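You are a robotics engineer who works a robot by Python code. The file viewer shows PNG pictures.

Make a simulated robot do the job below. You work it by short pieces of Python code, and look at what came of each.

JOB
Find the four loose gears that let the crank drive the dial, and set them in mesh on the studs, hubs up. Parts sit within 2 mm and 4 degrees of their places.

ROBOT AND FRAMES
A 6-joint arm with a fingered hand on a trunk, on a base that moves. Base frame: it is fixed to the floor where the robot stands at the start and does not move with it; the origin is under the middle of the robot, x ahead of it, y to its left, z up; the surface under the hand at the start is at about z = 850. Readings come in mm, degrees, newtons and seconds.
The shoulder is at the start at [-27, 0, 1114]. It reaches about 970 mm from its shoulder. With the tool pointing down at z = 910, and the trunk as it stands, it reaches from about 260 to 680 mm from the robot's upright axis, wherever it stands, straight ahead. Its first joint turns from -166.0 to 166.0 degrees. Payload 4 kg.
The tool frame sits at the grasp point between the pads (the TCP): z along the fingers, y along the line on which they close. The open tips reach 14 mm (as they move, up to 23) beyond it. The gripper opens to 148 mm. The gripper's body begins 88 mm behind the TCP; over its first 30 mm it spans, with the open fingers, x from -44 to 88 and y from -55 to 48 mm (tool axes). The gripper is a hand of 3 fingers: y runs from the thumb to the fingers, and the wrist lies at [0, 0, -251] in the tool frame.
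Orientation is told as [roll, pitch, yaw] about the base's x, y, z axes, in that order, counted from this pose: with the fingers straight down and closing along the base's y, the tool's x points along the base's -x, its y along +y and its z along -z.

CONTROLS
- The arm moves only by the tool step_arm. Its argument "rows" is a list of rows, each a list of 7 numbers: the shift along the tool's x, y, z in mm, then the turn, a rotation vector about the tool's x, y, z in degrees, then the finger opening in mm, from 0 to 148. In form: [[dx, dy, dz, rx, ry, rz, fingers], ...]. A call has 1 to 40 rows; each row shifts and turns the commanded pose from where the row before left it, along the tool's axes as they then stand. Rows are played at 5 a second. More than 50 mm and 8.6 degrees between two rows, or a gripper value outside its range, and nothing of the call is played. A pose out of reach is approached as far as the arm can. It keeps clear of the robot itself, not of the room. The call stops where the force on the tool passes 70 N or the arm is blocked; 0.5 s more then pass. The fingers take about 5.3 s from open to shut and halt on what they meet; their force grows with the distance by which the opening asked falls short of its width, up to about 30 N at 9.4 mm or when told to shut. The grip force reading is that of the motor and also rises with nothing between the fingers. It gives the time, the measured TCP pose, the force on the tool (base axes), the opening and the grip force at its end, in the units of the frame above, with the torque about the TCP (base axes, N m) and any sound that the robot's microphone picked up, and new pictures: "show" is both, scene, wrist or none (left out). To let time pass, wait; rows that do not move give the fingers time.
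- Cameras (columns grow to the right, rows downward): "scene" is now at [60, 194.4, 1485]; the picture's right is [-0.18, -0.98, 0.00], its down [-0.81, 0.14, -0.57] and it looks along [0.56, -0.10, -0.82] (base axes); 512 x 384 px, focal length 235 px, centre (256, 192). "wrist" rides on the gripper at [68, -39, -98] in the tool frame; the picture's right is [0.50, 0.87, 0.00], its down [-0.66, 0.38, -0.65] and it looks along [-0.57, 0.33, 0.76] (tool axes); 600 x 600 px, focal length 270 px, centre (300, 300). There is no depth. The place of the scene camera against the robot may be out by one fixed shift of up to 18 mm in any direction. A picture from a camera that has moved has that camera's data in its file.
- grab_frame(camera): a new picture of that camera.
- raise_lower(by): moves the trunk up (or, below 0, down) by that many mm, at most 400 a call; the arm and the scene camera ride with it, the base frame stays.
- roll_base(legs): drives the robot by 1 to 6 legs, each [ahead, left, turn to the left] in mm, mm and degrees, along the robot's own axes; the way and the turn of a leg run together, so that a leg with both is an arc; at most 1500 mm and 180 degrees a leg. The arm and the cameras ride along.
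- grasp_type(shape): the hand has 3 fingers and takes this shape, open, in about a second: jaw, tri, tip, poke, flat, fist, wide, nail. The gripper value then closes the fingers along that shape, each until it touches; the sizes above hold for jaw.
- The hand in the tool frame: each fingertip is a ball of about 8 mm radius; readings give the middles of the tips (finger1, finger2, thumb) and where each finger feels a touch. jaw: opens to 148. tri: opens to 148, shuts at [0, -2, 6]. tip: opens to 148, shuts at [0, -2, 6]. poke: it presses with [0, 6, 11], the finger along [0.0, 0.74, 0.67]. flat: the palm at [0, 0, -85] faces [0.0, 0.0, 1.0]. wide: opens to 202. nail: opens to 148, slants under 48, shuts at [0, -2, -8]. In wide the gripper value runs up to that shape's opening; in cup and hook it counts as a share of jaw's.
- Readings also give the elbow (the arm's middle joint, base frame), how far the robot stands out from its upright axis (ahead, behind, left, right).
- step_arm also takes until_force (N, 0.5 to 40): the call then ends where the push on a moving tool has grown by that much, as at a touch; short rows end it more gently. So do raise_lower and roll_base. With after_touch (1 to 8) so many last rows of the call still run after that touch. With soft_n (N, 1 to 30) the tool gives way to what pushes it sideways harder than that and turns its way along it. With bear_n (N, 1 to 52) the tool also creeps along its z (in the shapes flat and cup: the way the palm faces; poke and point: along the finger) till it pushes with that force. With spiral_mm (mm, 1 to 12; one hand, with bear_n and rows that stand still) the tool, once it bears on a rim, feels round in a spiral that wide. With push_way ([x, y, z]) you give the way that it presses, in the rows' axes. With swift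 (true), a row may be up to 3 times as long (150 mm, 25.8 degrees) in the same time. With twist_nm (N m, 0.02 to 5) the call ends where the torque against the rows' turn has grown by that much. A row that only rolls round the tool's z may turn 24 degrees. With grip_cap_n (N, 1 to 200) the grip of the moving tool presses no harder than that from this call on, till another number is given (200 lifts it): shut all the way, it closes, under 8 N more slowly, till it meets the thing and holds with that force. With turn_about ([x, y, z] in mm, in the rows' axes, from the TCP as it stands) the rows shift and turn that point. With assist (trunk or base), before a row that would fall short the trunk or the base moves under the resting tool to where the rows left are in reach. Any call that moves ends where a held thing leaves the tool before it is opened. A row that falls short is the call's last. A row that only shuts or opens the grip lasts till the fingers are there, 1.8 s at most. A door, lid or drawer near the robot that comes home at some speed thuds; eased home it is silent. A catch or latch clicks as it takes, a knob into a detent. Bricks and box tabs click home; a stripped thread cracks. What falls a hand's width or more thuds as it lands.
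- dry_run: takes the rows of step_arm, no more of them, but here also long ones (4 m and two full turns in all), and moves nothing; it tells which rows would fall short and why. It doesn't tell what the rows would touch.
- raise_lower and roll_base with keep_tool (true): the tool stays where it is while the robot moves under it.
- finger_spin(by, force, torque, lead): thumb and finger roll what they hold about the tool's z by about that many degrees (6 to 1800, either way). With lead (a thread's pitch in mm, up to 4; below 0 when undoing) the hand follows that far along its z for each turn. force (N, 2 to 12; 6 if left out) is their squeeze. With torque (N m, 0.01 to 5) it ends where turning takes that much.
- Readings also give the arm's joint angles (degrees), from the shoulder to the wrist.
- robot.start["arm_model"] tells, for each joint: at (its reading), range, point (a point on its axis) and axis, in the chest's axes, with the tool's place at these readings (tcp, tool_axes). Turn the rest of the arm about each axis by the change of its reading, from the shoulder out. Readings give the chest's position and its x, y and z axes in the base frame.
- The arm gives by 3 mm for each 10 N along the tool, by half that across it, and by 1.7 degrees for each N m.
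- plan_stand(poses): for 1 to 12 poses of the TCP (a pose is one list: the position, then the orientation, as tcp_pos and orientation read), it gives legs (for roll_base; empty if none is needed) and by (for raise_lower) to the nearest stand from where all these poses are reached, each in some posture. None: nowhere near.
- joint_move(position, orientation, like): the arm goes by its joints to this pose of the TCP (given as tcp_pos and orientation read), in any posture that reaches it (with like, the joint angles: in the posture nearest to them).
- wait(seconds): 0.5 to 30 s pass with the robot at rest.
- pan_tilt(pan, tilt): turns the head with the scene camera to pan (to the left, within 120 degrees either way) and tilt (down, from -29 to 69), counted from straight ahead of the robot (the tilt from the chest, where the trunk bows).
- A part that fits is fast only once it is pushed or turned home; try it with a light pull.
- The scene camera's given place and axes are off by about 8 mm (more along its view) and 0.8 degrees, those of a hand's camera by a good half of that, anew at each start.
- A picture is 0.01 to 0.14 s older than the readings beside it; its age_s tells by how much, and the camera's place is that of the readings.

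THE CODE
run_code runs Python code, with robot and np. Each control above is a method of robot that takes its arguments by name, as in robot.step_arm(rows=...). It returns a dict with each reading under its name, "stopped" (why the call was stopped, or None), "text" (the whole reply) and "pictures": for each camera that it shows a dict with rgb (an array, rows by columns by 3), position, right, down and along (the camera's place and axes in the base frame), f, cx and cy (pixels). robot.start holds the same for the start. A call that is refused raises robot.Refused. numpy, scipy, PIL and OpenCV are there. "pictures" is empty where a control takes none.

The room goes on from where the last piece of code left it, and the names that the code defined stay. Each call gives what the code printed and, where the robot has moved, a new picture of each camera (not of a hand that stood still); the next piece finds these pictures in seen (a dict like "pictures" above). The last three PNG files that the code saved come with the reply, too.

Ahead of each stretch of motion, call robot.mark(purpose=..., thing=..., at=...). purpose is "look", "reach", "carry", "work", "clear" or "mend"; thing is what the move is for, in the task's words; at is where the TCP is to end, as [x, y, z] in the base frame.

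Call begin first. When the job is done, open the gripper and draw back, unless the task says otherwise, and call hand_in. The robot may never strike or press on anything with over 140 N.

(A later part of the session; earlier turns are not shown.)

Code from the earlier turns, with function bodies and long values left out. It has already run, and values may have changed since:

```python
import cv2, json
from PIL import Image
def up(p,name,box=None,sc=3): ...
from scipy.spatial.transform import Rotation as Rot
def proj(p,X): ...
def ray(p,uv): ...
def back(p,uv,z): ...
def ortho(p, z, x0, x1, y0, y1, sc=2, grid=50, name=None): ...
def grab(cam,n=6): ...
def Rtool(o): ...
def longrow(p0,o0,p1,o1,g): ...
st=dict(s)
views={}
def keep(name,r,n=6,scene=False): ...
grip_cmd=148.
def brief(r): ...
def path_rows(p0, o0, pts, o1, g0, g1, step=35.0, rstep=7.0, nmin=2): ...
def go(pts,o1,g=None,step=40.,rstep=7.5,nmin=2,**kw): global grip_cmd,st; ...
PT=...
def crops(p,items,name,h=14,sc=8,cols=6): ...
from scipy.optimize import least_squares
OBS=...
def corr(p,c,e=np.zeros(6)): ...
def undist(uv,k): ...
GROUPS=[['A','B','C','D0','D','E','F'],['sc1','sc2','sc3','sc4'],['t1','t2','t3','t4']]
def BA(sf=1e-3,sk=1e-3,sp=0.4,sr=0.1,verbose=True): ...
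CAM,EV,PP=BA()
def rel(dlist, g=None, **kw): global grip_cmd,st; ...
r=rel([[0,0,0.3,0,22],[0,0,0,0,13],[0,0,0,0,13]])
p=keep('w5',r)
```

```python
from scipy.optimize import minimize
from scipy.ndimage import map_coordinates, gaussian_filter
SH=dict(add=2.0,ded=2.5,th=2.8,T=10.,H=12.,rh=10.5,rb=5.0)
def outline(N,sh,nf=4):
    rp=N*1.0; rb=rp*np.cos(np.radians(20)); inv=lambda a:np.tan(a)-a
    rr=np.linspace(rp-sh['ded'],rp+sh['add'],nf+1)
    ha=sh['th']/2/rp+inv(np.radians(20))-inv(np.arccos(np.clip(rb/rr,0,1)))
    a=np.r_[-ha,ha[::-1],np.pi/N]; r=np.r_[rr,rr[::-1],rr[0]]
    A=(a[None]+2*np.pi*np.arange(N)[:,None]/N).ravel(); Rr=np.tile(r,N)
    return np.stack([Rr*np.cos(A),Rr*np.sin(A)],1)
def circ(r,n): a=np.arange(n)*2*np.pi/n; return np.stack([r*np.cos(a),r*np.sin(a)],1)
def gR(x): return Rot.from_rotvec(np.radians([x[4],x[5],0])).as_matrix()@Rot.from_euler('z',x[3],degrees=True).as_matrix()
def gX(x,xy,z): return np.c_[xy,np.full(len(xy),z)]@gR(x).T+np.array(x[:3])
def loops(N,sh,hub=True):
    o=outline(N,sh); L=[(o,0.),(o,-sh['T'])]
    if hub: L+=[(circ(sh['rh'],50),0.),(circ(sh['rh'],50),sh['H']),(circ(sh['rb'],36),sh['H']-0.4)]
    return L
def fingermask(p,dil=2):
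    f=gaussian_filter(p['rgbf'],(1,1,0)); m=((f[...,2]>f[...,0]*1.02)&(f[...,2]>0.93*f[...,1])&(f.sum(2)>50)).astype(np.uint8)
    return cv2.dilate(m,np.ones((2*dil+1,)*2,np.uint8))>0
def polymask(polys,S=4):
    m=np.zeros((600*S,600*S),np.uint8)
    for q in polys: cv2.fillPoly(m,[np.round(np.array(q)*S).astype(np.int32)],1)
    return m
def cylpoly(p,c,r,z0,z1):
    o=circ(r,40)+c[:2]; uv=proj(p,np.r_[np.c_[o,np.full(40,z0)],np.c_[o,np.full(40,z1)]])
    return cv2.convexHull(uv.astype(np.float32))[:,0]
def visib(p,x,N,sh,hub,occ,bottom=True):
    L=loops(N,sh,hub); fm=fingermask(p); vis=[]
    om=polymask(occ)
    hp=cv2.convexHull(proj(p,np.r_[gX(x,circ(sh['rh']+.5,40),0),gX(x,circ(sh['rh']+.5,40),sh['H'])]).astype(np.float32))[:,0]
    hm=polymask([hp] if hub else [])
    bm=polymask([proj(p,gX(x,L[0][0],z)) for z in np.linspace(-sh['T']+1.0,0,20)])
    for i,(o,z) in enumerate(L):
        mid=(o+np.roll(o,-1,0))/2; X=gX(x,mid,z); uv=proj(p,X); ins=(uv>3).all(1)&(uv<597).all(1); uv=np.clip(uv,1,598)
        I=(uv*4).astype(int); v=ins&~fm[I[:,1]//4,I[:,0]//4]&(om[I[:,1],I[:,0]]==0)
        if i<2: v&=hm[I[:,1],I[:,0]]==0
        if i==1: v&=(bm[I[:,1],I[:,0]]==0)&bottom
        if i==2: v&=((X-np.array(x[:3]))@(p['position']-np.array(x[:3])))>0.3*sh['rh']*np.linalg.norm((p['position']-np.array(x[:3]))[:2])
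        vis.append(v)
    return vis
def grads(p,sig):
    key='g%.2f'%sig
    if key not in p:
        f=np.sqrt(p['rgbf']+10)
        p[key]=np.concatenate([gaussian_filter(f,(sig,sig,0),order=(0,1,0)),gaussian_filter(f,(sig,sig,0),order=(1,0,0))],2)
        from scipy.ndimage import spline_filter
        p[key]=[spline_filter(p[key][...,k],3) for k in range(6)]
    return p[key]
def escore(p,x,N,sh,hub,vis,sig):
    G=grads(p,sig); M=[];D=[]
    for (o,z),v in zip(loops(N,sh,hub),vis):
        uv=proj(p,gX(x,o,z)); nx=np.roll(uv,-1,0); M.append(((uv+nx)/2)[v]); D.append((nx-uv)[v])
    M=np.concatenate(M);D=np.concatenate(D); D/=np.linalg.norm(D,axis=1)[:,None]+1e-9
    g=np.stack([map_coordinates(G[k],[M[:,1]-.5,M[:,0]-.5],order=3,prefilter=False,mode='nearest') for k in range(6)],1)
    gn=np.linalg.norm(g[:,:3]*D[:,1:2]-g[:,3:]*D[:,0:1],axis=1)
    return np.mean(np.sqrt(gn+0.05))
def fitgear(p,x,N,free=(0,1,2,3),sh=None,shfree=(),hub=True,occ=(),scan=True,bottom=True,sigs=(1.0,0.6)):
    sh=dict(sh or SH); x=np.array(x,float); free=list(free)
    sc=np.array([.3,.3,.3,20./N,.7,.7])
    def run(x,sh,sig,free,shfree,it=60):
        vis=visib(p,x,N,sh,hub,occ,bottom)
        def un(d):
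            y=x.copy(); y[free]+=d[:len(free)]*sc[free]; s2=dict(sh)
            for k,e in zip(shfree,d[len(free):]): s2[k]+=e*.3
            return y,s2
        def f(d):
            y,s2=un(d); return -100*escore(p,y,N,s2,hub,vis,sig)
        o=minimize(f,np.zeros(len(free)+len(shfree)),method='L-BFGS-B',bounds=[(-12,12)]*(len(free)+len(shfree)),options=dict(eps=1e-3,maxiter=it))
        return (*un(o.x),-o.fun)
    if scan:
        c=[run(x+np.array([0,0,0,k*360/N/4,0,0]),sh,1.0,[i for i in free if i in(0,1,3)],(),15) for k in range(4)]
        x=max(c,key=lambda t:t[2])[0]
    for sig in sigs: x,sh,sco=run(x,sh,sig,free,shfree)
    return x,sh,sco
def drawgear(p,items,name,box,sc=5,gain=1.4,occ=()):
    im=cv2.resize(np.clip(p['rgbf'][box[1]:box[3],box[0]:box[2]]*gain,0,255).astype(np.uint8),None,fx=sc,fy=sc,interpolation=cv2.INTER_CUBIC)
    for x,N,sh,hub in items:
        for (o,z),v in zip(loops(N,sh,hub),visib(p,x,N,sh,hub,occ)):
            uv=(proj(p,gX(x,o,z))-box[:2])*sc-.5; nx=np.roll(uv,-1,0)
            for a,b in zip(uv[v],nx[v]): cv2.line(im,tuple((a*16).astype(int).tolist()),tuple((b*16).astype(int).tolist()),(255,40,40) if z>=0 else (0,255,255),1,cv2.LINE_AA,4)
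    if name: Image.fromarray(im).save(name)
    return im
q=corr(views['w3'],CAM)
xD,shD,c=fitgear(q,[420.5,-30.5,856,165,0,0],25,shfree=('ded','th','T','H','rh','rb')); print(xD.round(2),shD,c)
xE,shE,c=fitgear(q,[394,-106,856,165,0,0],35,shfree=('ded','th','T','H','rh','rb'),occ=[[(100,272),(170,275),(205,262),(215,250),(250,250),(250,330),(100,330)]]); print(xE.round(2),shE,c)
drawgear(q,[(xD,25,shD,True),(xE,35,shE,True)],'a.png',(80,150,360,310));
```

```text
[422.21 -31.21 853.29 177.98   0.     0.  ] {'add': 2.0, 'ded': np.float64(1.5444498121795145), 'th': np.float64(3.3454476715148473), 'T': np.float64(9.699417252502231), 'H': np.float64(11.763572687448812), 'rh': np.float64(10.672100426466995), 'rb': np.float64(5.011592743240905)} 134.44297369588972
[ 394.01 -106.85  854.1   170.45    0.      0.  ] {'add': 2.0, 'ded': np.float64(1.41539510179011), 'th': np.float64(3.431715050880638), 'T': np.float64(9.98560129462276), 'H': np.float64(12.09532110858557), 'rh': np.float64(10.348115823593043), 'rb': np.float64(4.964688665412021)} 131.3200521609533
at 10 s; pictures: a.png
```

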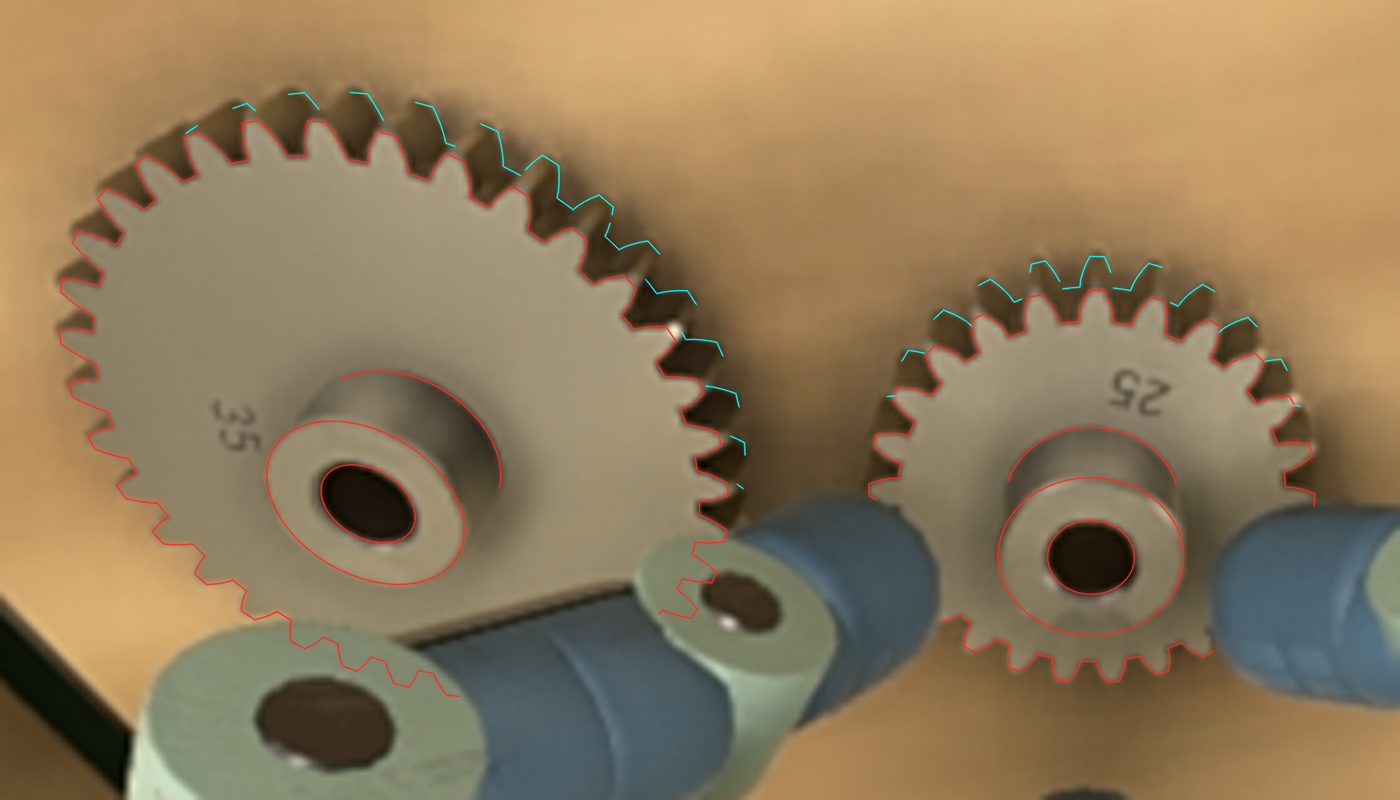

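```python
def fingermask(p,dil=2):
    key='fm%d'%dil
    if key not in p:
        f=gaussian_filter(p['rgbf'],(1,1,0)); R_,G_,B_=f[...,0],f[...,1],f[...,2]
        m=((B_>R_*1.02)&(B_>0.93*G_)&(f.sum(2)>50)).astype(np.uint8)
        p[key]=cv2.dilate(m,np.ones((2*dil+1,)*2,np.uint8))>0
    return p[key]
KN={'w3':[[(100,272),(170,275),(205,262),(208,254),(235,254),(250,280),(250,330),(100,330)],[(352,262),(375,245),(396,248),(470,280),(470,330),(352,330)]],
'w4':[[(112,285),(135,272),(175,274),(212,264),(216,256),(240,256),(256,280),(250,330),(112,330)],[(350,262),(372,246),(392,248),(470,280),(470,330),(350,330)]],
'w5':[[(120,290),(140,274),(185,277),(221,270),(226,262),(250,262),(264,280),(262,330),(120,330)],[(337,268),(360,252),(380,254),(460,285),(460,330),(337,330)]]}
for add in [1.2,1.5,1.8]:
    sh=dict(SH,add=add,ded=3.5-add,th=2.9)
    for v in ['w3','w4']:
        q=corr(views[v],CAM)
        for x0,N in [(xD,25),(xE,35)]:
            x0=x0.copy(); k=(N+add)/(N+2); x0[:3]=q['position']+(x0[:3]-q['position'])*k
            x,s2,c=fitgear(q,x0,N,sh=sh,shfree=('ded','th','T','H','rh','rb'),occ=KN[v],scan=False); print(add,v,N,x[:4].round(2),{k:round(float(a),2) for k,a in s2.items()},round(c,1))
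    q=corr(views['w1'],CAM); x0=xE.copy(); k=(35+add)/(37); x0[:3]=q['position']+(x0[:3]-q['position'])*k
    x,s2,c=fitgear(q,x0,35,sh=sh,shfree=('ded','th','T','H','rh','rb'),scan=False); print(add,'w1',35,x[:4].round(2),{k:round(float(a),2) for k,a in s2.items()},round(c,1))
```

```text
1.2 w3 25 [420.15 -30.61 856.91 177.98] {'add': 1.2, 'ded': 2.11, 'th': 2.93, 'T': 9.42, 'H': 11.61, 'rh': 10.35, 'rb': 4.89} 133.9
1.2 w3 35 [ 392.97 -104.91  856.9   170.43] {'add': 1.2, 'ded': 2.05, 'th': 2.97, 'T': 9.83, 'H': 11.85, 'rh': 10.15, 'rb': 4.87} 131.5
1.2 w4 25 [419.92 -30.21 857.98 177.93] {'add': 1.2, 'ded': 2.26, 'th': 2.69, 'T': 9.59, 'H': 11.6, 'rh': 10.36, 'rb': 4.81} 122.5
1.2 w4 35 [ 392.91 -104.31  857.89  170.39] {'add': 1.2, 'ded': 2.2, 'th': 2.87, 'T': 9.83, 'H': 11.6, 'rh': 10.37, 'rb': 4.79} 127.6
1.2 w1 35 [ 392.61 -105.11  857.89  170.22] {'add': 1.2, 'ded': 1.47, 'th': 3.09, 'T': 9.49, 'H': 11.63, 'rh': 10.27, 'rb': 4.49} 137.9
1.5 w3 25 [420.99 -30.85 855.44 177.99] {'add': 1.5, 'ded': 1.87, 'th': 3.09, 'T': 9.56, 'H': 11.59, 'rh': 10.51, 'rb': 4.94} 134.2
1.5 w3 35 [ 393.36 -105.64  855.85  170.44] {'add': 1.5, 'ded': 1.82, 'th': 3.13, 'T': 9.93, 'H': 11.94, 'rh': 10.22, 'rb': 4.9} 131.8
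1.5 w4 25 [420.72 -30.45 856.78 177.93] {'add': 1.5, 'ded': 2.03, 'th': 2.84, 'T': 9.67, 'H': 11.71, 'rh': 10.47, 'rb': 4.86} 123.0
1.5 w4 35 [ 393.25 -104.95  857.12  170.39] {'add': 1.5, 'ded': 1.99, 'th': 3.01, 'T': 9.89, 'H': 11.68, 'rh': 10.44, 'rb': 4.82} 127.7
1.5 w1 35 [ 393.71 -106.97  855.78  170.21] {'add': 1.5, 'ded': 1.25, 'th': 3.28, 'T': 9.54, 'H': 11.72, 'rh': 10.35, 'rb': 4.52} 138.0
1.8 w3 25 [421.65 -31.04 854.28 177.98] {'add': 1.8, 'ded': 1.7, 'th': 3.23, 'T': 9.61, 'H': 11.68, 'rh': 10.6, 'rb': 4.98} 134.3
1.8 w3 35 [ 393.74 -106.35  854.83  170.44] {'add': 1.8, 'ded': 1.58, 'th': 3.31, 'T': 9.95, 'H': 12.02, 'rh': 10.3, 'rb': 4.94} 132.0
1.8 w4 25 [421.55 -30.7  855.54 177.91] {'add': 1.8, 'ded': 1.79, 'th': 3.01, 'T': 9.83, 'H': 11.83, 'rh': 10.58, 'rb': 4.91} 122.9
1.8 w4 35 [ 393.63 -105.68  856.24  170.4 ] {'add': 1.8, 'ded': 1.75, 'th': 3.19, 'T': 9.95, 'H': 11.76, 'rh': 10.52, 'rb': 4.86} 128.5
1.8 w1 35 [ 394.87 -108.94  853.56  170.2 ] {'add': 1.8, 'ded': 1.0, 'th': 3.5, 'T': 9.6, 'H': 11.82, 'rh': 10.43, 'rb': 4.56} 138.2
at 10 s; pictures: none, as the robot has not moved
```

```python
SH=dict(add=1.35,ded=2.05,th=2.95,T=9.8,H=11.75,rh=10.4,rb=4.87)
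def addgear(v,key,q,x):
    OBS.setdefault(v,{})[key]=tuple(proj(q,gX(x,np.zeros((1,2)),SH['H']))[0])
for v in ['w3','w4']:
    q=corr(views[v],CAM)
    for key,x0,N in [('D',[420.4,-30.5,857,178,0,0],25),('E',[393,-105,857,170.4,0,0],35)]:
        x,_,c=fitgear(q,x0,N,occ=KN[v],scan=False); addgear(v,key,q,x)
        x6,_,c6=fitgear(q,x,N,free=range(6),occ=KN[v],scan=False); print(v,key,x.round(2),x6.round(2))
q=corr(views['w5'],CAM)
x5,_,c=fitgear(q,[420.4,-31.5,859.5,178,0,0],25,free=range(6),occ=KN['w5'],scan=False,sigs=(1.5,1.0,0.6)); print(x5.round(2),c)
drawgear(q,[(x5,25,SH,True)],'a.png',(230,200,370,330),8,occ=KN['w5'])
EXTRA=[]
def BA(sf=1e-3,sk=1e-3,sp=0.4,sr=0.1,verbose=True):
    names=sorted({k for v in OBS.values() for k in v}); vs=list(OBS)
    x0=np.r_[np.zeros(8),np.zeros(6*len(vs)),np.concatenate([PT[k] for k in names])]
    def res(x,show=False):
        c=x[:8];E=x[8:8+6*len(vs)].reshape(-1,6);P=dict(zip(names,x[8+6*len(vs):].reshape(-1,3)))
        out=[c/np.array([3,3,4,.35,.35,.35,sf,sk]),(E/np.array([sp]*3+[sr]*3)).ravel()]
        for v,e in zip(vs,E):
            q=corr(views[v],c,e)
            d=proj(q,np.array([P[k] for k in OBS[v]]))-np.array([undist(u,c[7]) for u in OBS[v].values()])
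            out.append(d.ravel()/0.3)
            if show: print(v,e.round(2),{k:tuple(a.round(1).tolist()) for k,a in zip(OBS[v],d)})
        for g in GROUPS:
            z=np.array([P[k][2] for k in g if k in P]); out.append((z-z.mean())/0.1)
        for f in EXTRA: out.append(np.atleast_1d(f(c,P)))
        return np.concatenate(out)
    sol=least_squares(res,x0); x=sol.x
    sd=np.sqrt(np.diag(np.linalg.inv(sol.jac.T@sol.jac)))
    P=dict(zip(names,x[8+6*len(vs):].reshape(-1,3)));SD=dict(zip(names,sd[8+6*len(vs):].reshape(-1,3)))
    print('cost',round(sol.cost,1),'cam',x[:8].round(2),'sd',sd[:8].round(2))
    if verbose:
        res(x,True)
        for k in names: print(k,P[k].round(1),SD[k].round(1))
    return x[:8],dict(zip(vs,x[8:8+6*len(vs)].reshape(-1,6))),P
Rm=np.stack([q['right'],q['down'],q['along']],1)
hubcam=Rm.T@(gX(x5,np.zeros((1,2)),8)[0]-q['position'])
def inhand(c,P):
    q=corr(views['w5'],c); X=q['position']+np.stack([q['right'],q['down'],q['along']],1)@hubcam
    return ((Rtool(q['ori']).T@(X-q['tcp']))[:2]-[1.1,-1.9])/0.5
EXTRA=[lambda c,P:(P['D'][2]-872.3)/0.5, inhand]
CAM,EV,PP=BA()
BA(sf=2,sk=3,verbose=False);
```

```text
w3 D [420.5  -30.71 856.31 177.98   0.     0.  ] [420.46 -30.73 856.35 177.8   -0.6    0.15]
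w3 E [ 393.05 -105.08  856.7   170.42    0.      0.  ] [ 393.03 -105.04  856.73  170.41    0.06    0.09]
w4 D [420.63 -30.42 856.91 177.95   0.     0.  ] [420.72 -30.45 856.8  177.95  -0.    -0.27]
w4 E [ 393.12 -104.68  857.41  170.41    0.      0.  ] [ 393.12 -104.72  857.34  170.36   -0.05    0.14]
[422.19 -31.71 857.26 178.64   0.58   0.33] 115.16250433008565
cost 7.9 cam [ 1.12 -2.5  -7.32 -0.1  -0.07  0.02  0.   -0.  ] sd [0.56 1.1  0.82 0.22 0.15 0.18 0.   0.  ]
w0 [-0.14 -0.03 -0.01  0.01  0.01  0.03] {'B': (0.0, 0.2), 'D0': (0.0, -0.0), 'sc1': (-0.0, -0.1), 'sc2': (-0.0, -0.0), 'sc3': (0.0, 0.1), 'sc4': (-0.0, 0.0), 'dial': (0.0, -0.1), 't1': (0.0, -0.1), 't2': (0.0, 0.0), 't3': (-0.0, -0.0), 't4': (0.0, 0.0)}
w1 [ 0.13  0.23 -0.18  0.13 -0.01 -0.06] {'A': (-0.0, -0.0), 'B': (0.0, -0.1), 'C': (-0.2, 0.1), 'E': (0.2, -0.2), 'sc1': (0.0, 0.1), 'sc2': (0.0, 0.0), 'sc3': (-0.0, -0.1), 'dial': (-0.0, 0.1), 't1': (-0.0, 0.1)}
w2 [ 0.08 -0.37  0.12 -0.13  0.02 -0.01] {'B': (-0.1, -0.1), 'C': (0.1, -0.1), 'D': (-0.2, 0.2), 'F': (0.0, 0.0)}
w3 [-0.01  0.14  0.19 -0.01 -0.01  0.02] {'D': (0.2, -0.0), 'E': (-0.1, 0.1)}
w4 [-0.06  0.02 -0.1  -0.    0.02  0.01] {'D': (-0.0, -0.1), 'E': (0.0, 0.0)}
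A [629.2 438.6 872.3] [3.4 1.9 0.5]
B [627.3 236.  872.3] [2.3 1.2 0.5]
C [571.2  73.6 872.3] [1.6 1.  0.5]
D [416.5 -29.5 872.3] [0.9 0.6 0.5]
D0 [383.1  25.9 872.3] [1.1 1.1 0.5]
E [ 389.4 -104.   872.3] [0.9 1.1 0.5]
F [ 673.2 -119.2  872.3] [2.7 2.1 0.5]
dial [399.7 301.3 903.1] [2.  1.4 2.2]
sc1 [342.7 255.7 870.3] [1.5 1.1 2.2]
sc2 [483.8 259.1 870.3] [2.6 1.2 2.2]
sc3 [477.7 591.2 870.3] [3.6 3.9 2.2]
sc4 [335.1 586.1 870.3] [2.6 3.6 2.2]
t1 [433.1 497.7 899.3] [2.8 3.  2.2]
t2 [401.9 458.7 899.3] [2.6 2.4 2.2]
t3 [422.1 408.2 899.3] [2.6 2.1 2.2]
t4 [385.7 354.9 899.3] [2.1 1.6 2.2]
cost 6.6 cam [ 1.17 -2.56 -7.39 -0.12 -0.1   0.11  0.04 -0.33] sd [0.66 1.3  1.25 0.22 0.21 0.2  0.58 0.22]
at 10 s; pictures: a.png
```

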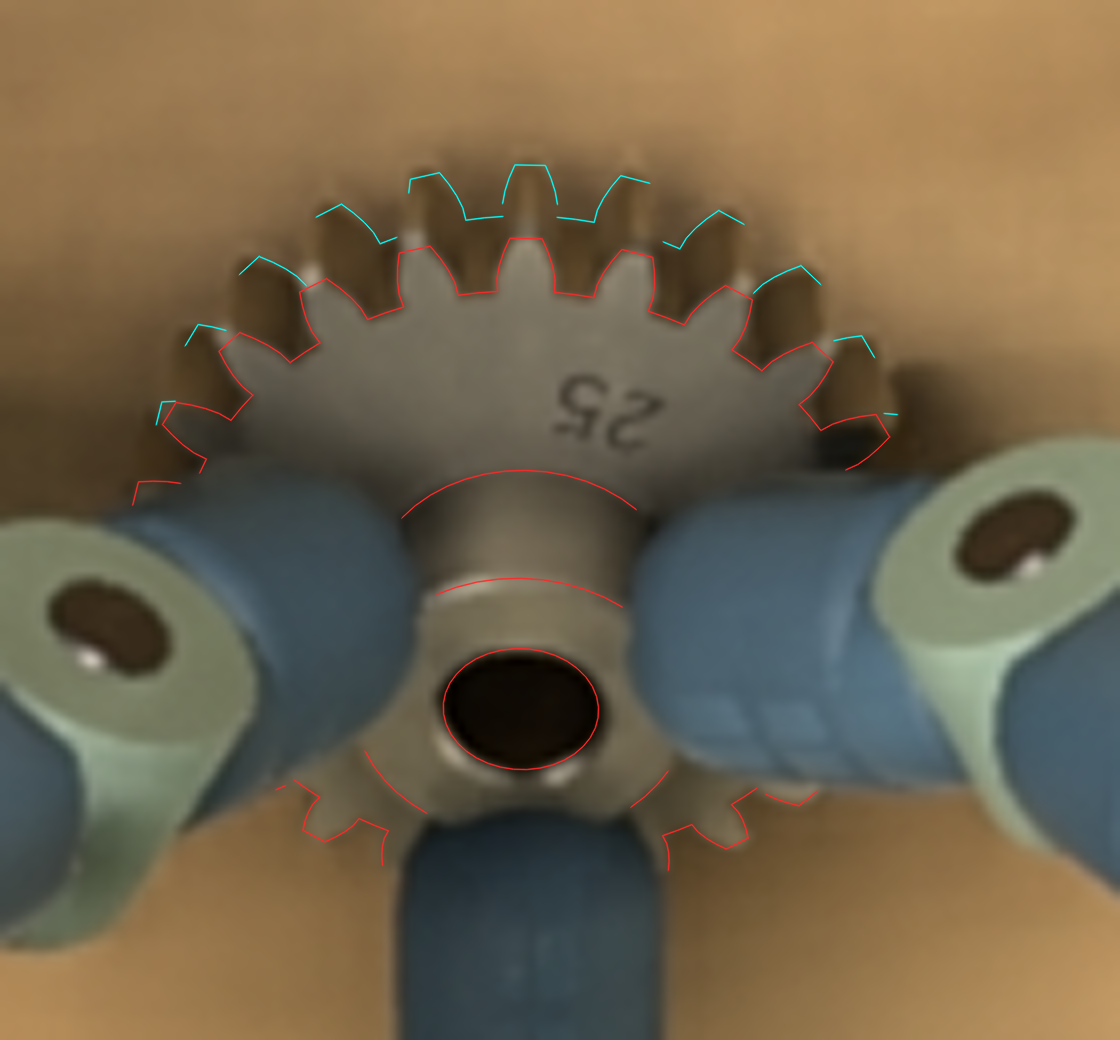

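```python
PT.update({k:list(v) for k,v in PP.items()})
robot.mark(purpose='carry',thing='25-tooth gear to the stud beside the dial',at=[388,355,1000])
r=go([[420,-30,990],[402,150,1020],[388,355,1000]],[0,0,-45],step=36)
p=keep('w6',r,n=8,scene=True)
q=corr(p,CAM)
ortho(q,880,320,500,240,620,4,grid=20,name='a.png')
crops(p,[(k,proj(q,PT[k])) for k in ['sc1','sc2','sc3','sc4','dial','t1','t2','t3','t4']],'b.png',h=18,cols=5)
up(p,'c.png',(140,130,420,330),5)
```

```text
{'t': 13.9, 'stopped': None, 'tcp_pos': [388.8, 356.3, 1001.6], 'orientation': [-0.1, 0.3, -45.0], 'contact_force': [0.2, 0.1, -2.0], 'ft_torque': [-0.02, 0.03, -0.01], 'finger_gap': 23.1, 'grip_force': 29.9, 'fingertips': [[11.5, 5.2, 2.5], [-8.8, 5.0, 0.8], [0.2, -12.2, 1.6]]}
touch: [[9.7, 2.1, 11.0], [-6.9, 2.5, 10.1], [0.5, -14.4, 10.7]] | joint angles: [-42.1, 26.9, 0.0, 89.6, -6.2, 57.7, 0.1] | joints allow a turn about the tool's z of: [170.0, -170.0]
at 14 s; pictures: scene, wrist, a.png, b.png, c.png
```

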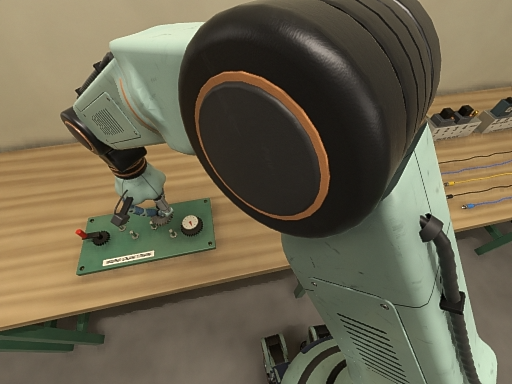

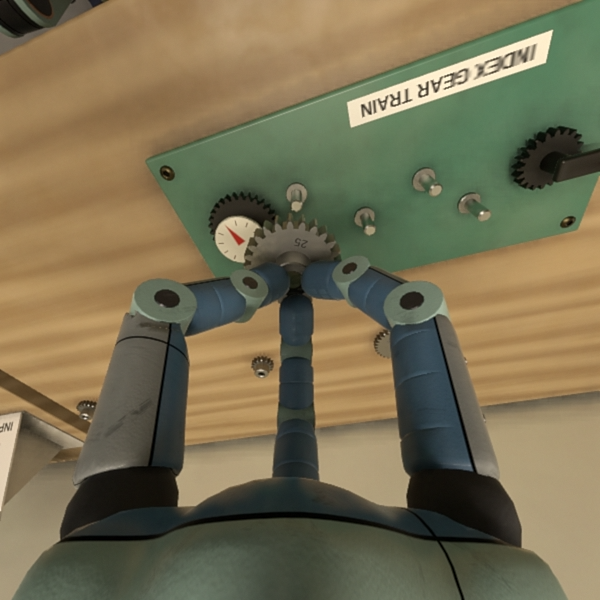

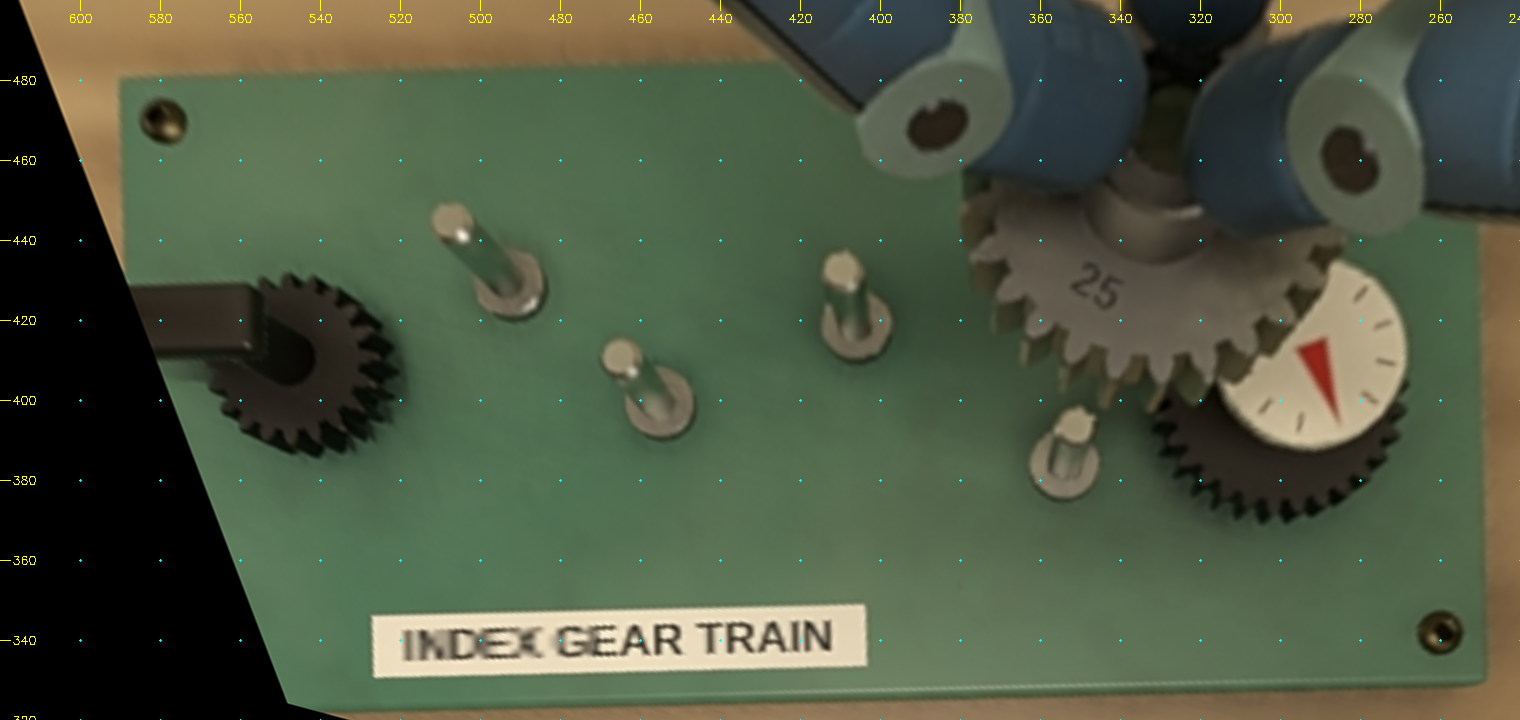

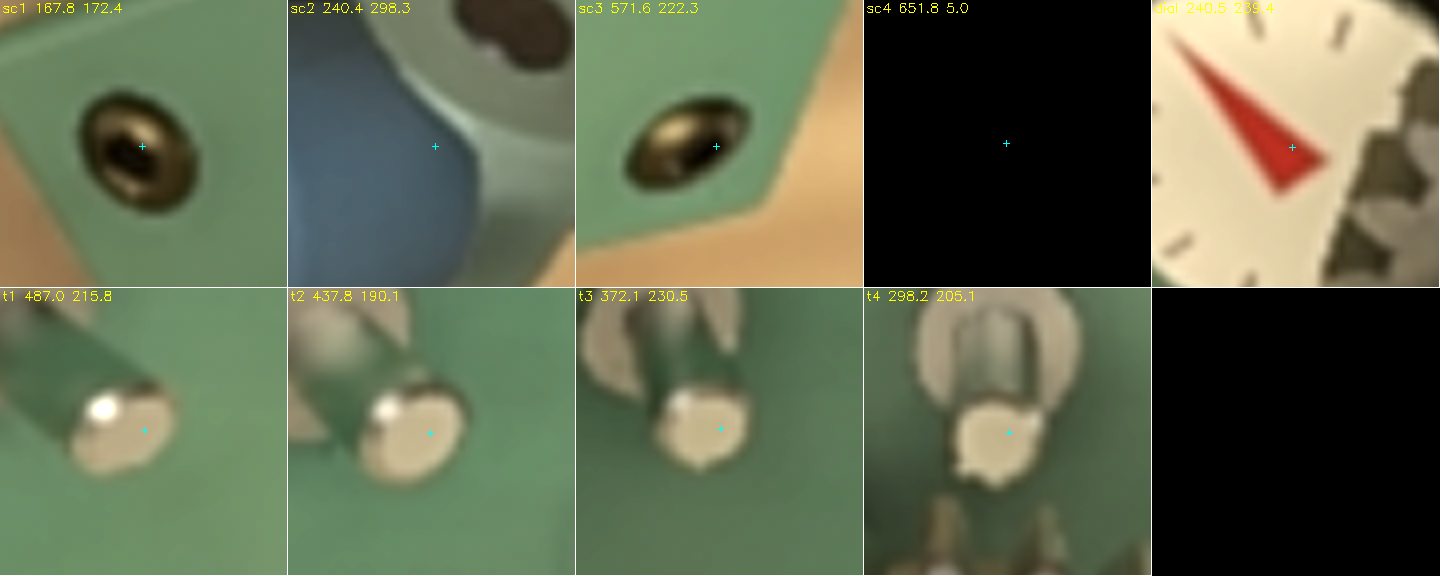

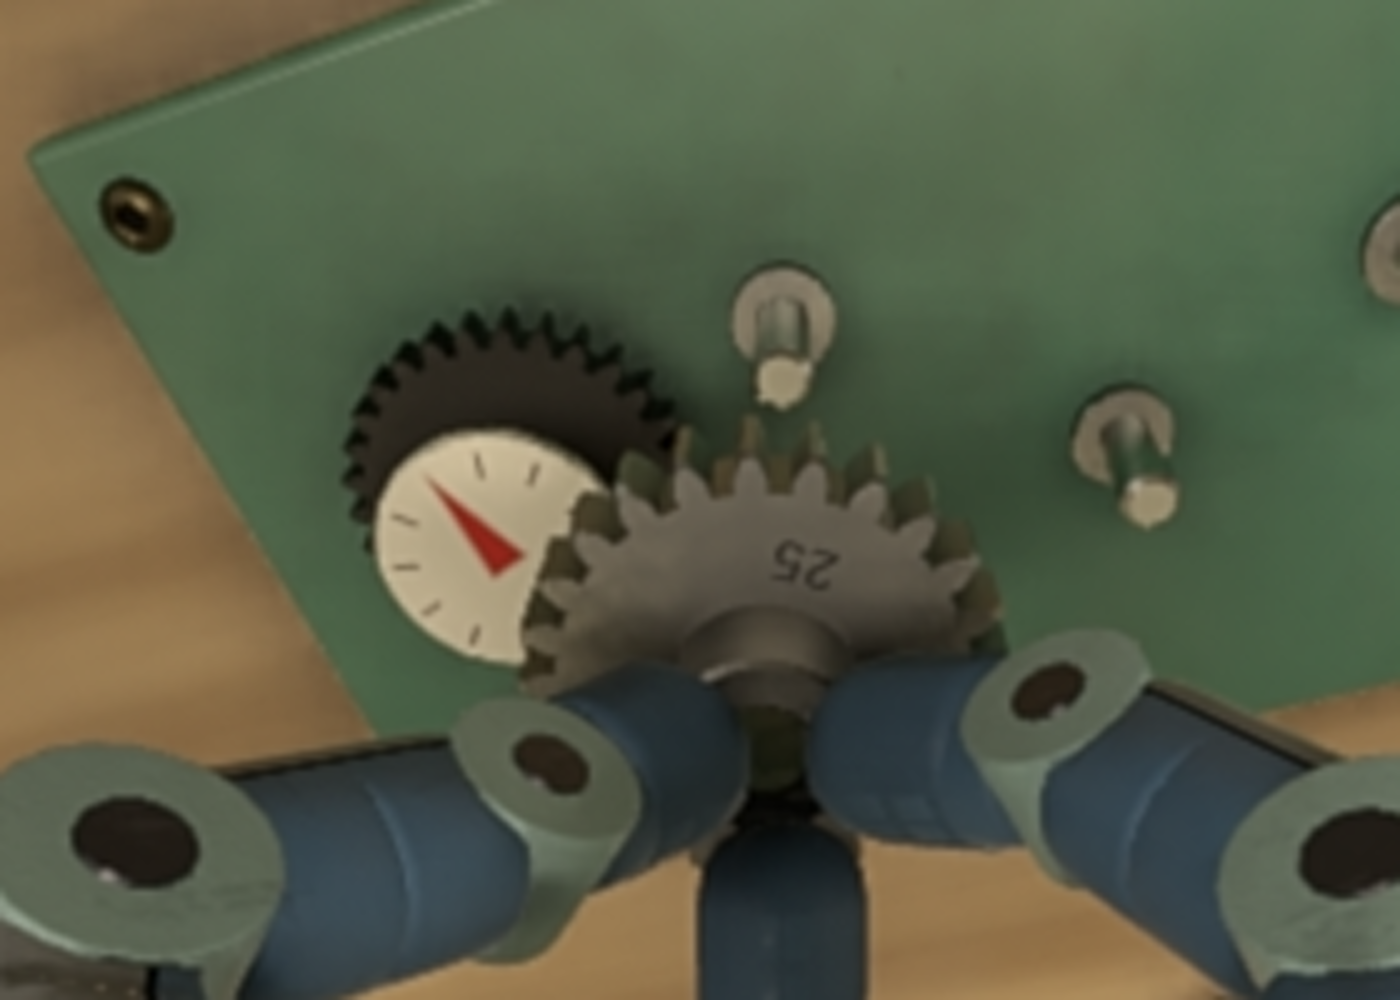

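```python
def fitcirc(p,X,r,arc=None,rfree=True):
    G=grads(p,0.7); o=circ(1,48)
    if arc is not None:
        a=np.degrees(np.arctan2(o[:,1],o[:,0])); v=np.abs((a-arc[0]+180)%360-180)<arc[1]
    else: v=np.ones(48,bool)
    def f(d):
        uv=proj(p,np.c_[o*(r+d[2]*rfree)+X[:2]+d[:2],np.full(48,X[2])]); nx=np.roll(uv,-1,0); M=((uv+nx)/2)[v];D=(nx-uv)[v];D/=np.linalg.norm(D,axis=1)[:,None]
        g=np.stack([map_coordinates(G[k],[M[:,1]-.5,M[:,0]-.5],order=3,prefilter=False,mode='nearest') for k in range(6)],1)
        return -100*np.mean(np.sqrt(np.linalg.norm(g[:,:3]*D[:,1:2]-g[:,3:]*D[:,0:1],axis=1)+.05))
    X=np.array(X,float)
    b=min(((f(np.array([i,j,0])),i,j) for i in np.arange(-3,3.1,.5) for j in np.arange(-3,3.1,.5)))
    o_=minimize(f,[b[1],b[2],0],method='Nelder-Mead',options=dict(initial_simplex=np.array([b[1],b[2],0])+np.r_[np.zeros((1,3)),np.eye(3)*.2],xatol=.01,fatol=.01))
    return X+[o_.x[0],o_.x[1],0],r+o_.x[2]*rfree
OBS['w6']={'sc1':(167.4,173.2),'sc3':(568.1,222.0),'t1':(484.3,215.8),'t2':(435.6,190.5),'t3':(370.1,230.5),'t4':(296.9,206.1)}
q=corr(views['w6'],CAM)
Xd,rd=fitcirc(q,PT['dial'],22,arc=(-110,90)); print(Xd,rd); OBS['w6']['dial']=tuple(proj(q,Xd))
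for i in '1234':
    X,r_=fitcirc(q,np.array(PT['t'+i])*[1,1,0]+[0,0,872],9); print(i,X.round(2),r_); PT['c'+i]=list(X); OBS['w6']['c'+i]=tuple(proj(q,X))
    X,r_=fitcirc(q,PT['t'+i],4.3); print('   top',X.round(2),r_,proj(q,X).round(1))
GROUPS.append(['c1','c2','c3','c4'])
EXTRA.append(lambda c,P:np.concatenate([(P['t'+i]-P['c'+i])[:2]/0.05 for i in '1234']))
CAM,EV,PP=BA()
PT.update({k:list(v) for k,v in PP.items()})
for a,b in [('t1','t2'),('t2','t3'),('t3','t4'),('t4','dial')]: print(a,b,np.linalg.norm((PP[a]-PP[b])[:2]).round(2))
q=corr(views['w6'],CAM,EV['w6'])
KN['w6']=[[(130,290),(150,276),(190,280),(228,274),(232,267),(255,267),(270,285),(268,330),(120,330)],[(331,270),(354,254),(372,256),(450,285),(460,330),(331,330)]]
for dz in [-19,-21]:
    x6,_,c=fitgear(q,[386.5,355,1001.6+dz,179,0,0],25,free=(0,1,2,3),occ=KN['w6'],scan=True)
    x6,_,c=fitgear(q,x6,25,free=range(6),occ=KN['w6'],scan=False); print(x6.round(2),c)
drawgear(q,[(x6,25,SH,True)],'a.png',(230,200,370,330),8,occ=KN['w6']);
crops(q,[(k,proj(q,PT[k])) for k in ['B','F','c1','c2','c3','c4','t1','t2','t3','t4']],'b.png',h=18,cols=5);
```

```text
[401.36251232 301.28073448 903.07588126] 21.69530965340819
1 [433.62 496.79 872.  ] 8.843124397624376
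   top [432.82 495.47 899.34] 4.3267079875882635 [484.  216.2]
2 [402.75 457.91 872.  ] 8.851040744065921
   top [401.88 456.86 899.34] 4.2004917932341215 [435.3 190.7]
3 [422.97 406.96 872.  ] 8.885561894347235
   top [421.43 406.44 899.34] 4.33406197406241 [369.8 230.3]
4 [387.04 353.03 872.  ] 8.894299466283432
   top [386.38 353.26 899.34] 3.970342744679803 [296.5 206.4]
cost 15.4 cam [ 0.86 -1.92 -7.34  0.08 -0.09  0.04  0.   -0.  ] sd [0.53 0.89 0.77 0.14 0.12 0.11 0.   0.  ]
w0 [ 0.01  0.08 -0.04 -0.01 -0.01  0.03] {'B': (0.0, 0.2), 'D0': (-0.0, -0.0), 'sc1': (0.1, -0.1), 'sc2': (0.0, -0.0), 'sc3': (-0.1, 0.0), 'sc4': (-0.0, -0.0), 'dial': (0.1, 0.2), 't1': (0.0, -0.2), 't2': (0.0, 0.0), 't3': (0.0, -0.2), 't4': (-0.2, 0.1)}
w1 [ 0.32  0.19 -0.31  0.1  -0.03 -0.03] {'A': (-0.0, 0.0), 'B': (-0.0, -0.0), 'C': (-0.2, 0.1), 'E': (0.3, -0.2), 'sc1': (0.1, -0.0), 'sc2': (-0.0, 0.0), 'sc3': (-0.1, -0.3), 'dial': (-0.3, 0.4), 't1': (0.2, -0.1)}
w2 [ 0.13 -0.41  0.17 -0.16  0.02  0.02] {'B': (-0.0, -0.1), 'C': (0.1, -0.1), 'D': (-0.2, 0.3), 'F': (-0.0, 0.0)}
w3 [-0.05  0.08  0.24 -0.02 -0.    0.01] {'D': (0.2, -0.1), 'E': (-0.1, 0.1)}
w4 [-0.16 -0.03 -0.08 -0.01  0.03  0.01] {'D': (-0.0, -0.1), 'E': (-0.0, 0.1)}
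w6 [-0.25  0.1   0.06  0.1   0.01 -0.05] {'sc1': (-0.1, 0.2), 'sc3': (0.1, 0.1), 't1': (0.0, -0.0), 't2': (0.0, -0.0), 't3': (0.1, 0.1), 't4': (-0.2, -0.0), 'dial': (-0.1, -0.5), 'c1': (-0.0, 0.2), 'c2': (-0.1, 0.0), 'c3': (-0.1, -0.0), 'c4': (0.2, -0.1)}
A [627.4 436.6 872.2] [2.1 1.5 0.5]
B [626.1 235.1 872.3] [1.6 0.9 0.5]
C [570.4  73.1 872.2] [1.4 0.7 0.5]
D [416.5 -29.9 872.2] [0.8 0.6 0.5]
D0 [383.   25.  872.2] [1.  0.8 0.5]
E [ 389.3 -104.6  872.3] [0.7 1.  0.5]
F [ 671.4 -118.9  872.2] [2.4 1.6 0.5]
c1 [432.2 495.8 874.4] [1.1 1.1 1.4]
c2 [401.3 457.3 874.4] [1.  1.  1.4]
c3 [421.2 406.8 874.4] [1.  0.8 1.4]
c4 [385.5 353.7 874.4] [0.8 0.7 1.4]
dial [400.7 301.2 902.1] [0.8 0.7 1.2]
sc1 [342.4 255.1 870.3] [0.7 0.6 1.3]
sc2 [483.2 258.2 870.3] [1.1 0.8 1.3]
sc3 [476.5 588.5 870.3] [1.5 1.7 1.3]
sc4 [334.8 584.4 870.3] [1.4 1.8 1.3]
t1 [432.2 495.8 899.5] [1.1 1.1 1.3]
t2 [401.3 457.3 899.5] [1.  1.  1.3]
t3 [421.2 406.8 899.5] [1.  0.8 1.3]
t4 [385.5 353.7 899.5] [0.8 0.7 1.3]
t1 t2 49.34
t2 t3 54.29
t3 t4 63.97
t4 dial 54.65
[387.29 351.62 982.22 181.16  -2.34  -1.38] 117.29599801748844
[387.29 351.62 982.22 181.16  -2.34  -1.38] 117.29599906634431
at 14 s; pictures: a.png, b.png
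```

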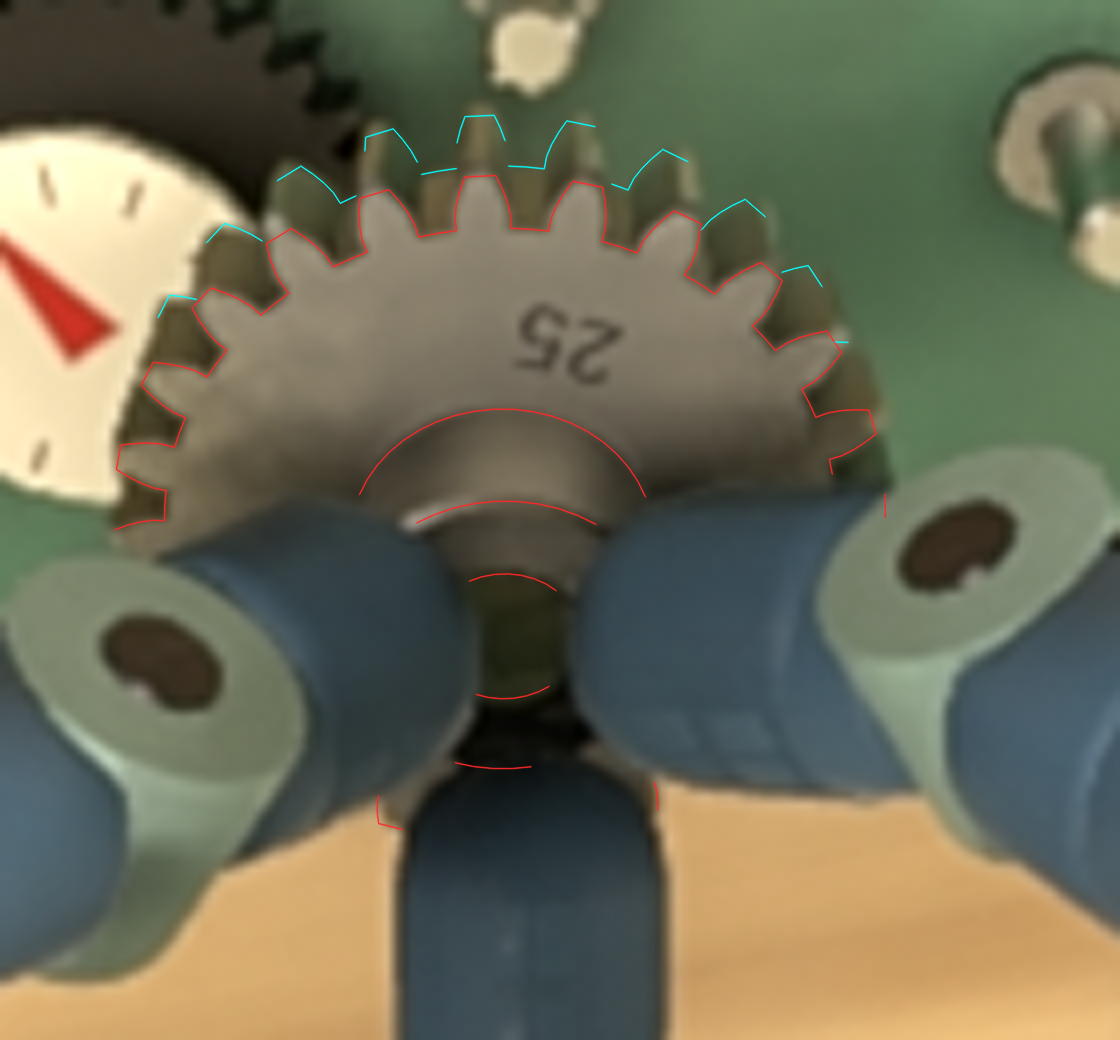

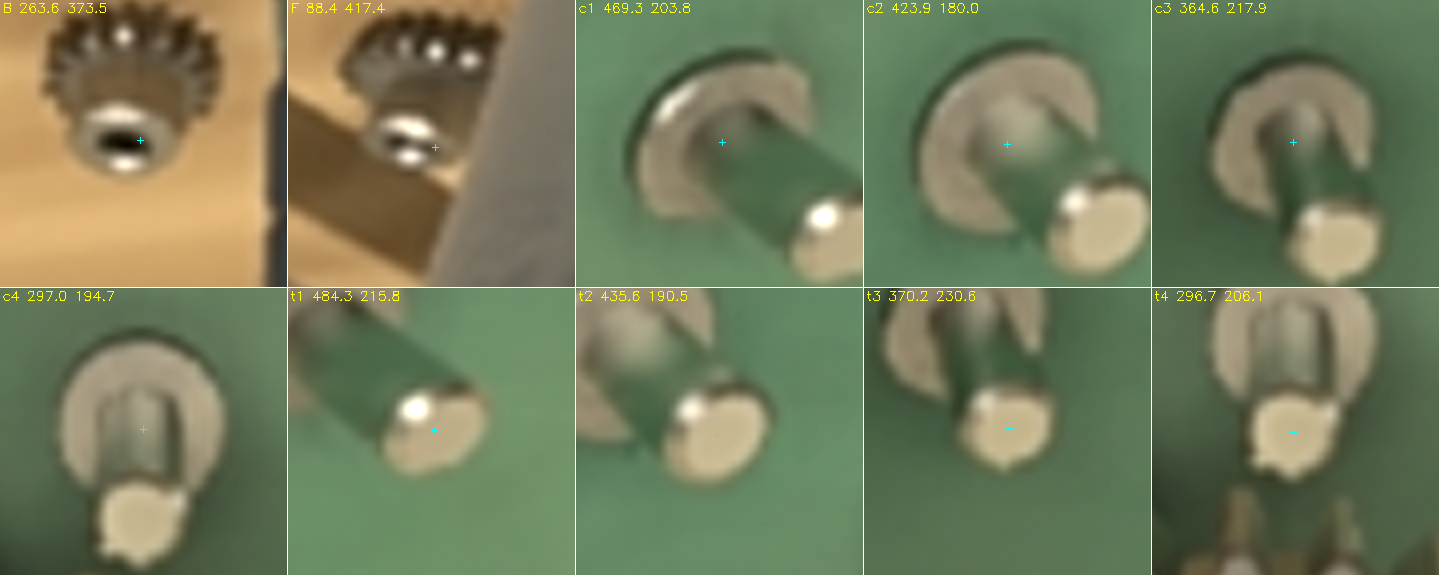

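```python
OBS['w6'].update({'B':(261.6,374.0),'F':(84.9,416.65)})
EXTRA.append(lambda c,P:np.array([(np.linalg.norm((P[a]-P[b])[:2])-d)/0.25 for a,b,d in [('t1','t2',50),('t2','t3',55),('t3','t4',65),('t4','dial',55)]]))
BA(sf=2,sk=3,sp=0.6,sr=0.15,verbose=False)
CAM,EV,PP=BA(sp=0.6,sr=0.15)
PT.update({k:list(v) for k,v in PP.items()})
for a,b in [('t1','t2'),('t2','t3'),('t3','t4'),('t4','dial')]: print(a,b,np.linalg.norm((PP[a]-PP[b])[:2]).round(2))
q=corr(views['w6'],CAM,EV['w6'])
x6,_,c=fitgear(q,x6,25,free=range(6),occ=KN['w6'],scan=False); print('held',x6.round(2),c)
def gearhull(q,x,N):
    return cv2.convexHull(proj(q,np.r_[gX(x,circ(N+2.5,40),0),gX(x,circ(N+2.5,40),-10)]).astype(np.float32))[:,0]
zf=PP['c1'][2]+10
occ=[gearhull(q,x6,25),cylpoly(q,PP['dial'],23.5,PP['dial'][2]-2,PP['dial'][2])]+KN['w6']
xd,_,c=fitgear(q,[*PP['dial'][:2],zf,0,0,0],30,hub=False,occ=occ); print('dial',xd.round(2),c)
occ2=[[(552,152),(600,145),(600,182),(552,185)]]
xc,_,c=fitgear(q,[408,544,zf,0,0,0],20,hub=False,occ=occ2); print('crank',xc.round(2),c,np.linalg.norm(xc[:2]-PP['t1'][:2]))
drawgear(q,[(xd,30,SH,False)],'a.png',(195,180,295,270),9,gain=2.5,occ=occ);
drawgear(q,[(xc,20,SH,False)],'b.png',(500,115,600,200),9,gain=2.5,occ=occ2);
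```

```text
cost 18.0 cam [ 0.69 -2.68 -6.73  0.16  0.04  0.11 -0.09 -0.33] sd [0.57 0.94 0.94 0.16 0.13 0.14 0.35 0.21]
cost 19.2 cam [ 0.69 -2.59 -6.86  0.15  0.05  0.07 -0.   -0.  ] sd [0.54 0.92 0.8  0.15 0.12 0.13 0.   0.  ]
w0 [-0.2  -0.12  0.24 -0.01 -0.08 -0.  ] {'B': (-0.3, 0.1), 'D0': (-0.0, 0.0), 'sc1': (0.1, -0.1), 'sc2': (0.0, -0.0), 'sc3': (0.1, 0.2), 'sc4': (0.0, 0.0), 'dial': (0.1, 0.3), 't1': (0.1, -0.1), 't2': (0.1, -0.0), 't3': (-0.0, -0.2), 't4': (-0.3, -0.1)}
w1 [ 0.55 -0.18 -0.71  0.07 -0.08 -0.08] {'A': (-0.0, -0.0), 'B': (0.1, 0.1), 'C': (-0.3, 0.0), 'E': (0.3, -0.2), 'sc1': (0.0, -0.1), 'sc2': (-0.0, 0.0), 'sc3': (0.0, -0.2), 'dial': (-0.3, 0.4), 't1': (0.1, -0.2)}
w2 [ 0.28 -0.8   0.42 -0.08  0.13 -0.01] {'B': (0.0, -0.0), 'C': (0.2, -0.0), 'D': (-0.3, 0.3), 'F': (-0.1, -0.3)}
w3 [-0.24  0.26  0.22 -0.01  0.03  0.04] {'D': (0.1, -0.1), 'E': (-0.1, 0.1)}
w4 [-0.33  0.16 -0.05 -0.02  0.06  0.03] {'D': (0.0, -0.1), 'E': (-0.0, 0.1)}
w6 [-0.06  0.69 -0.06  0.16 -0.04 -0.01] {'sc1': (-0.0, 0.1), 'sc3': (-0.0, 0.1), 't1': (0.1, -0.0), 't2': (0.1, -0.0), 't3': (0.2, 0.1), 't4': (-0.2, -0.1), 'dial': (-0.1, -0.5), 'c1': (-0.1, 0.2), 'c2': (-0.1, 0.0), 'c3': (-0.0, 0.1), 'c4': (0.1, -0.1), 'B': (0.0, -0.3), 'F': (0.1, 0.3)}
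A [625.7 435.5 872.3] [1.9 1.5 0.5]
B [624.4 234.9 872.3] [1.3 0.9 0.5]
C [568.3  73.4 872.3] [1.2 0.8 0.5]
D [415.3 -29.2 872.3] [0.8 0.6 0.5]
D0 [381.9  25.8 872.3] [1.  0.9 0.5]
E [ 388.4 -103.2  872.3] [0.8 1.  0.5]
F [ 665.5 -116.1  872.3] [1.9 1.5 0.5]
c1 [433.5 498.8 871.2] [1.1 0.9 1.1]
c2 [402.3 459.7 871.2] [1.1 0.8 1.1]
c3 [422.5 408.6 871.2] [1.  0.8 1.1]
c4 [386.3 354.8 871.2] [0.9 0.7 1.1]
dial [401.5 302.  899.6] [0.8 0.7 1. ]
sc1 [343.  255.7 867.3] [0.8 0.7 1. ]
sc2 [484.7 259.  867.3] [1.2 0.8 1. ]
sc3 [478.2 592.6 867.3] [1.6 1.4 1. ]
sc4 [335.2 587.8 867.3] [1.5 1.6 1. ]
t1 [433.5 498.8 896.6] [1.1 0.9 1. ]
t2 [402.3 459.7 896.6] [1.1 0.8 1. ]
t3 [422.5 408.6 896.6] [1.  0.8 1. ]
t4 [386.3 354.8 896.6] [0.9 0.7 1. ]
t1 t2 50.0
t2 t3 54.9
t3 t4 64.81
t4 dial 54.95
held [387.18 352.71 981.57 181.21  -2.18  -1.48] 117.48336278064629
dial [402.33 300.95 879.32   7.48   0.     0.  ] 125.85584447377836
crank [409.8  549.63 880.04  19.22   0.     0.  ] 133.1172695407681 56.10998879242488
at 14 s; pictures: a.png, b.png
```

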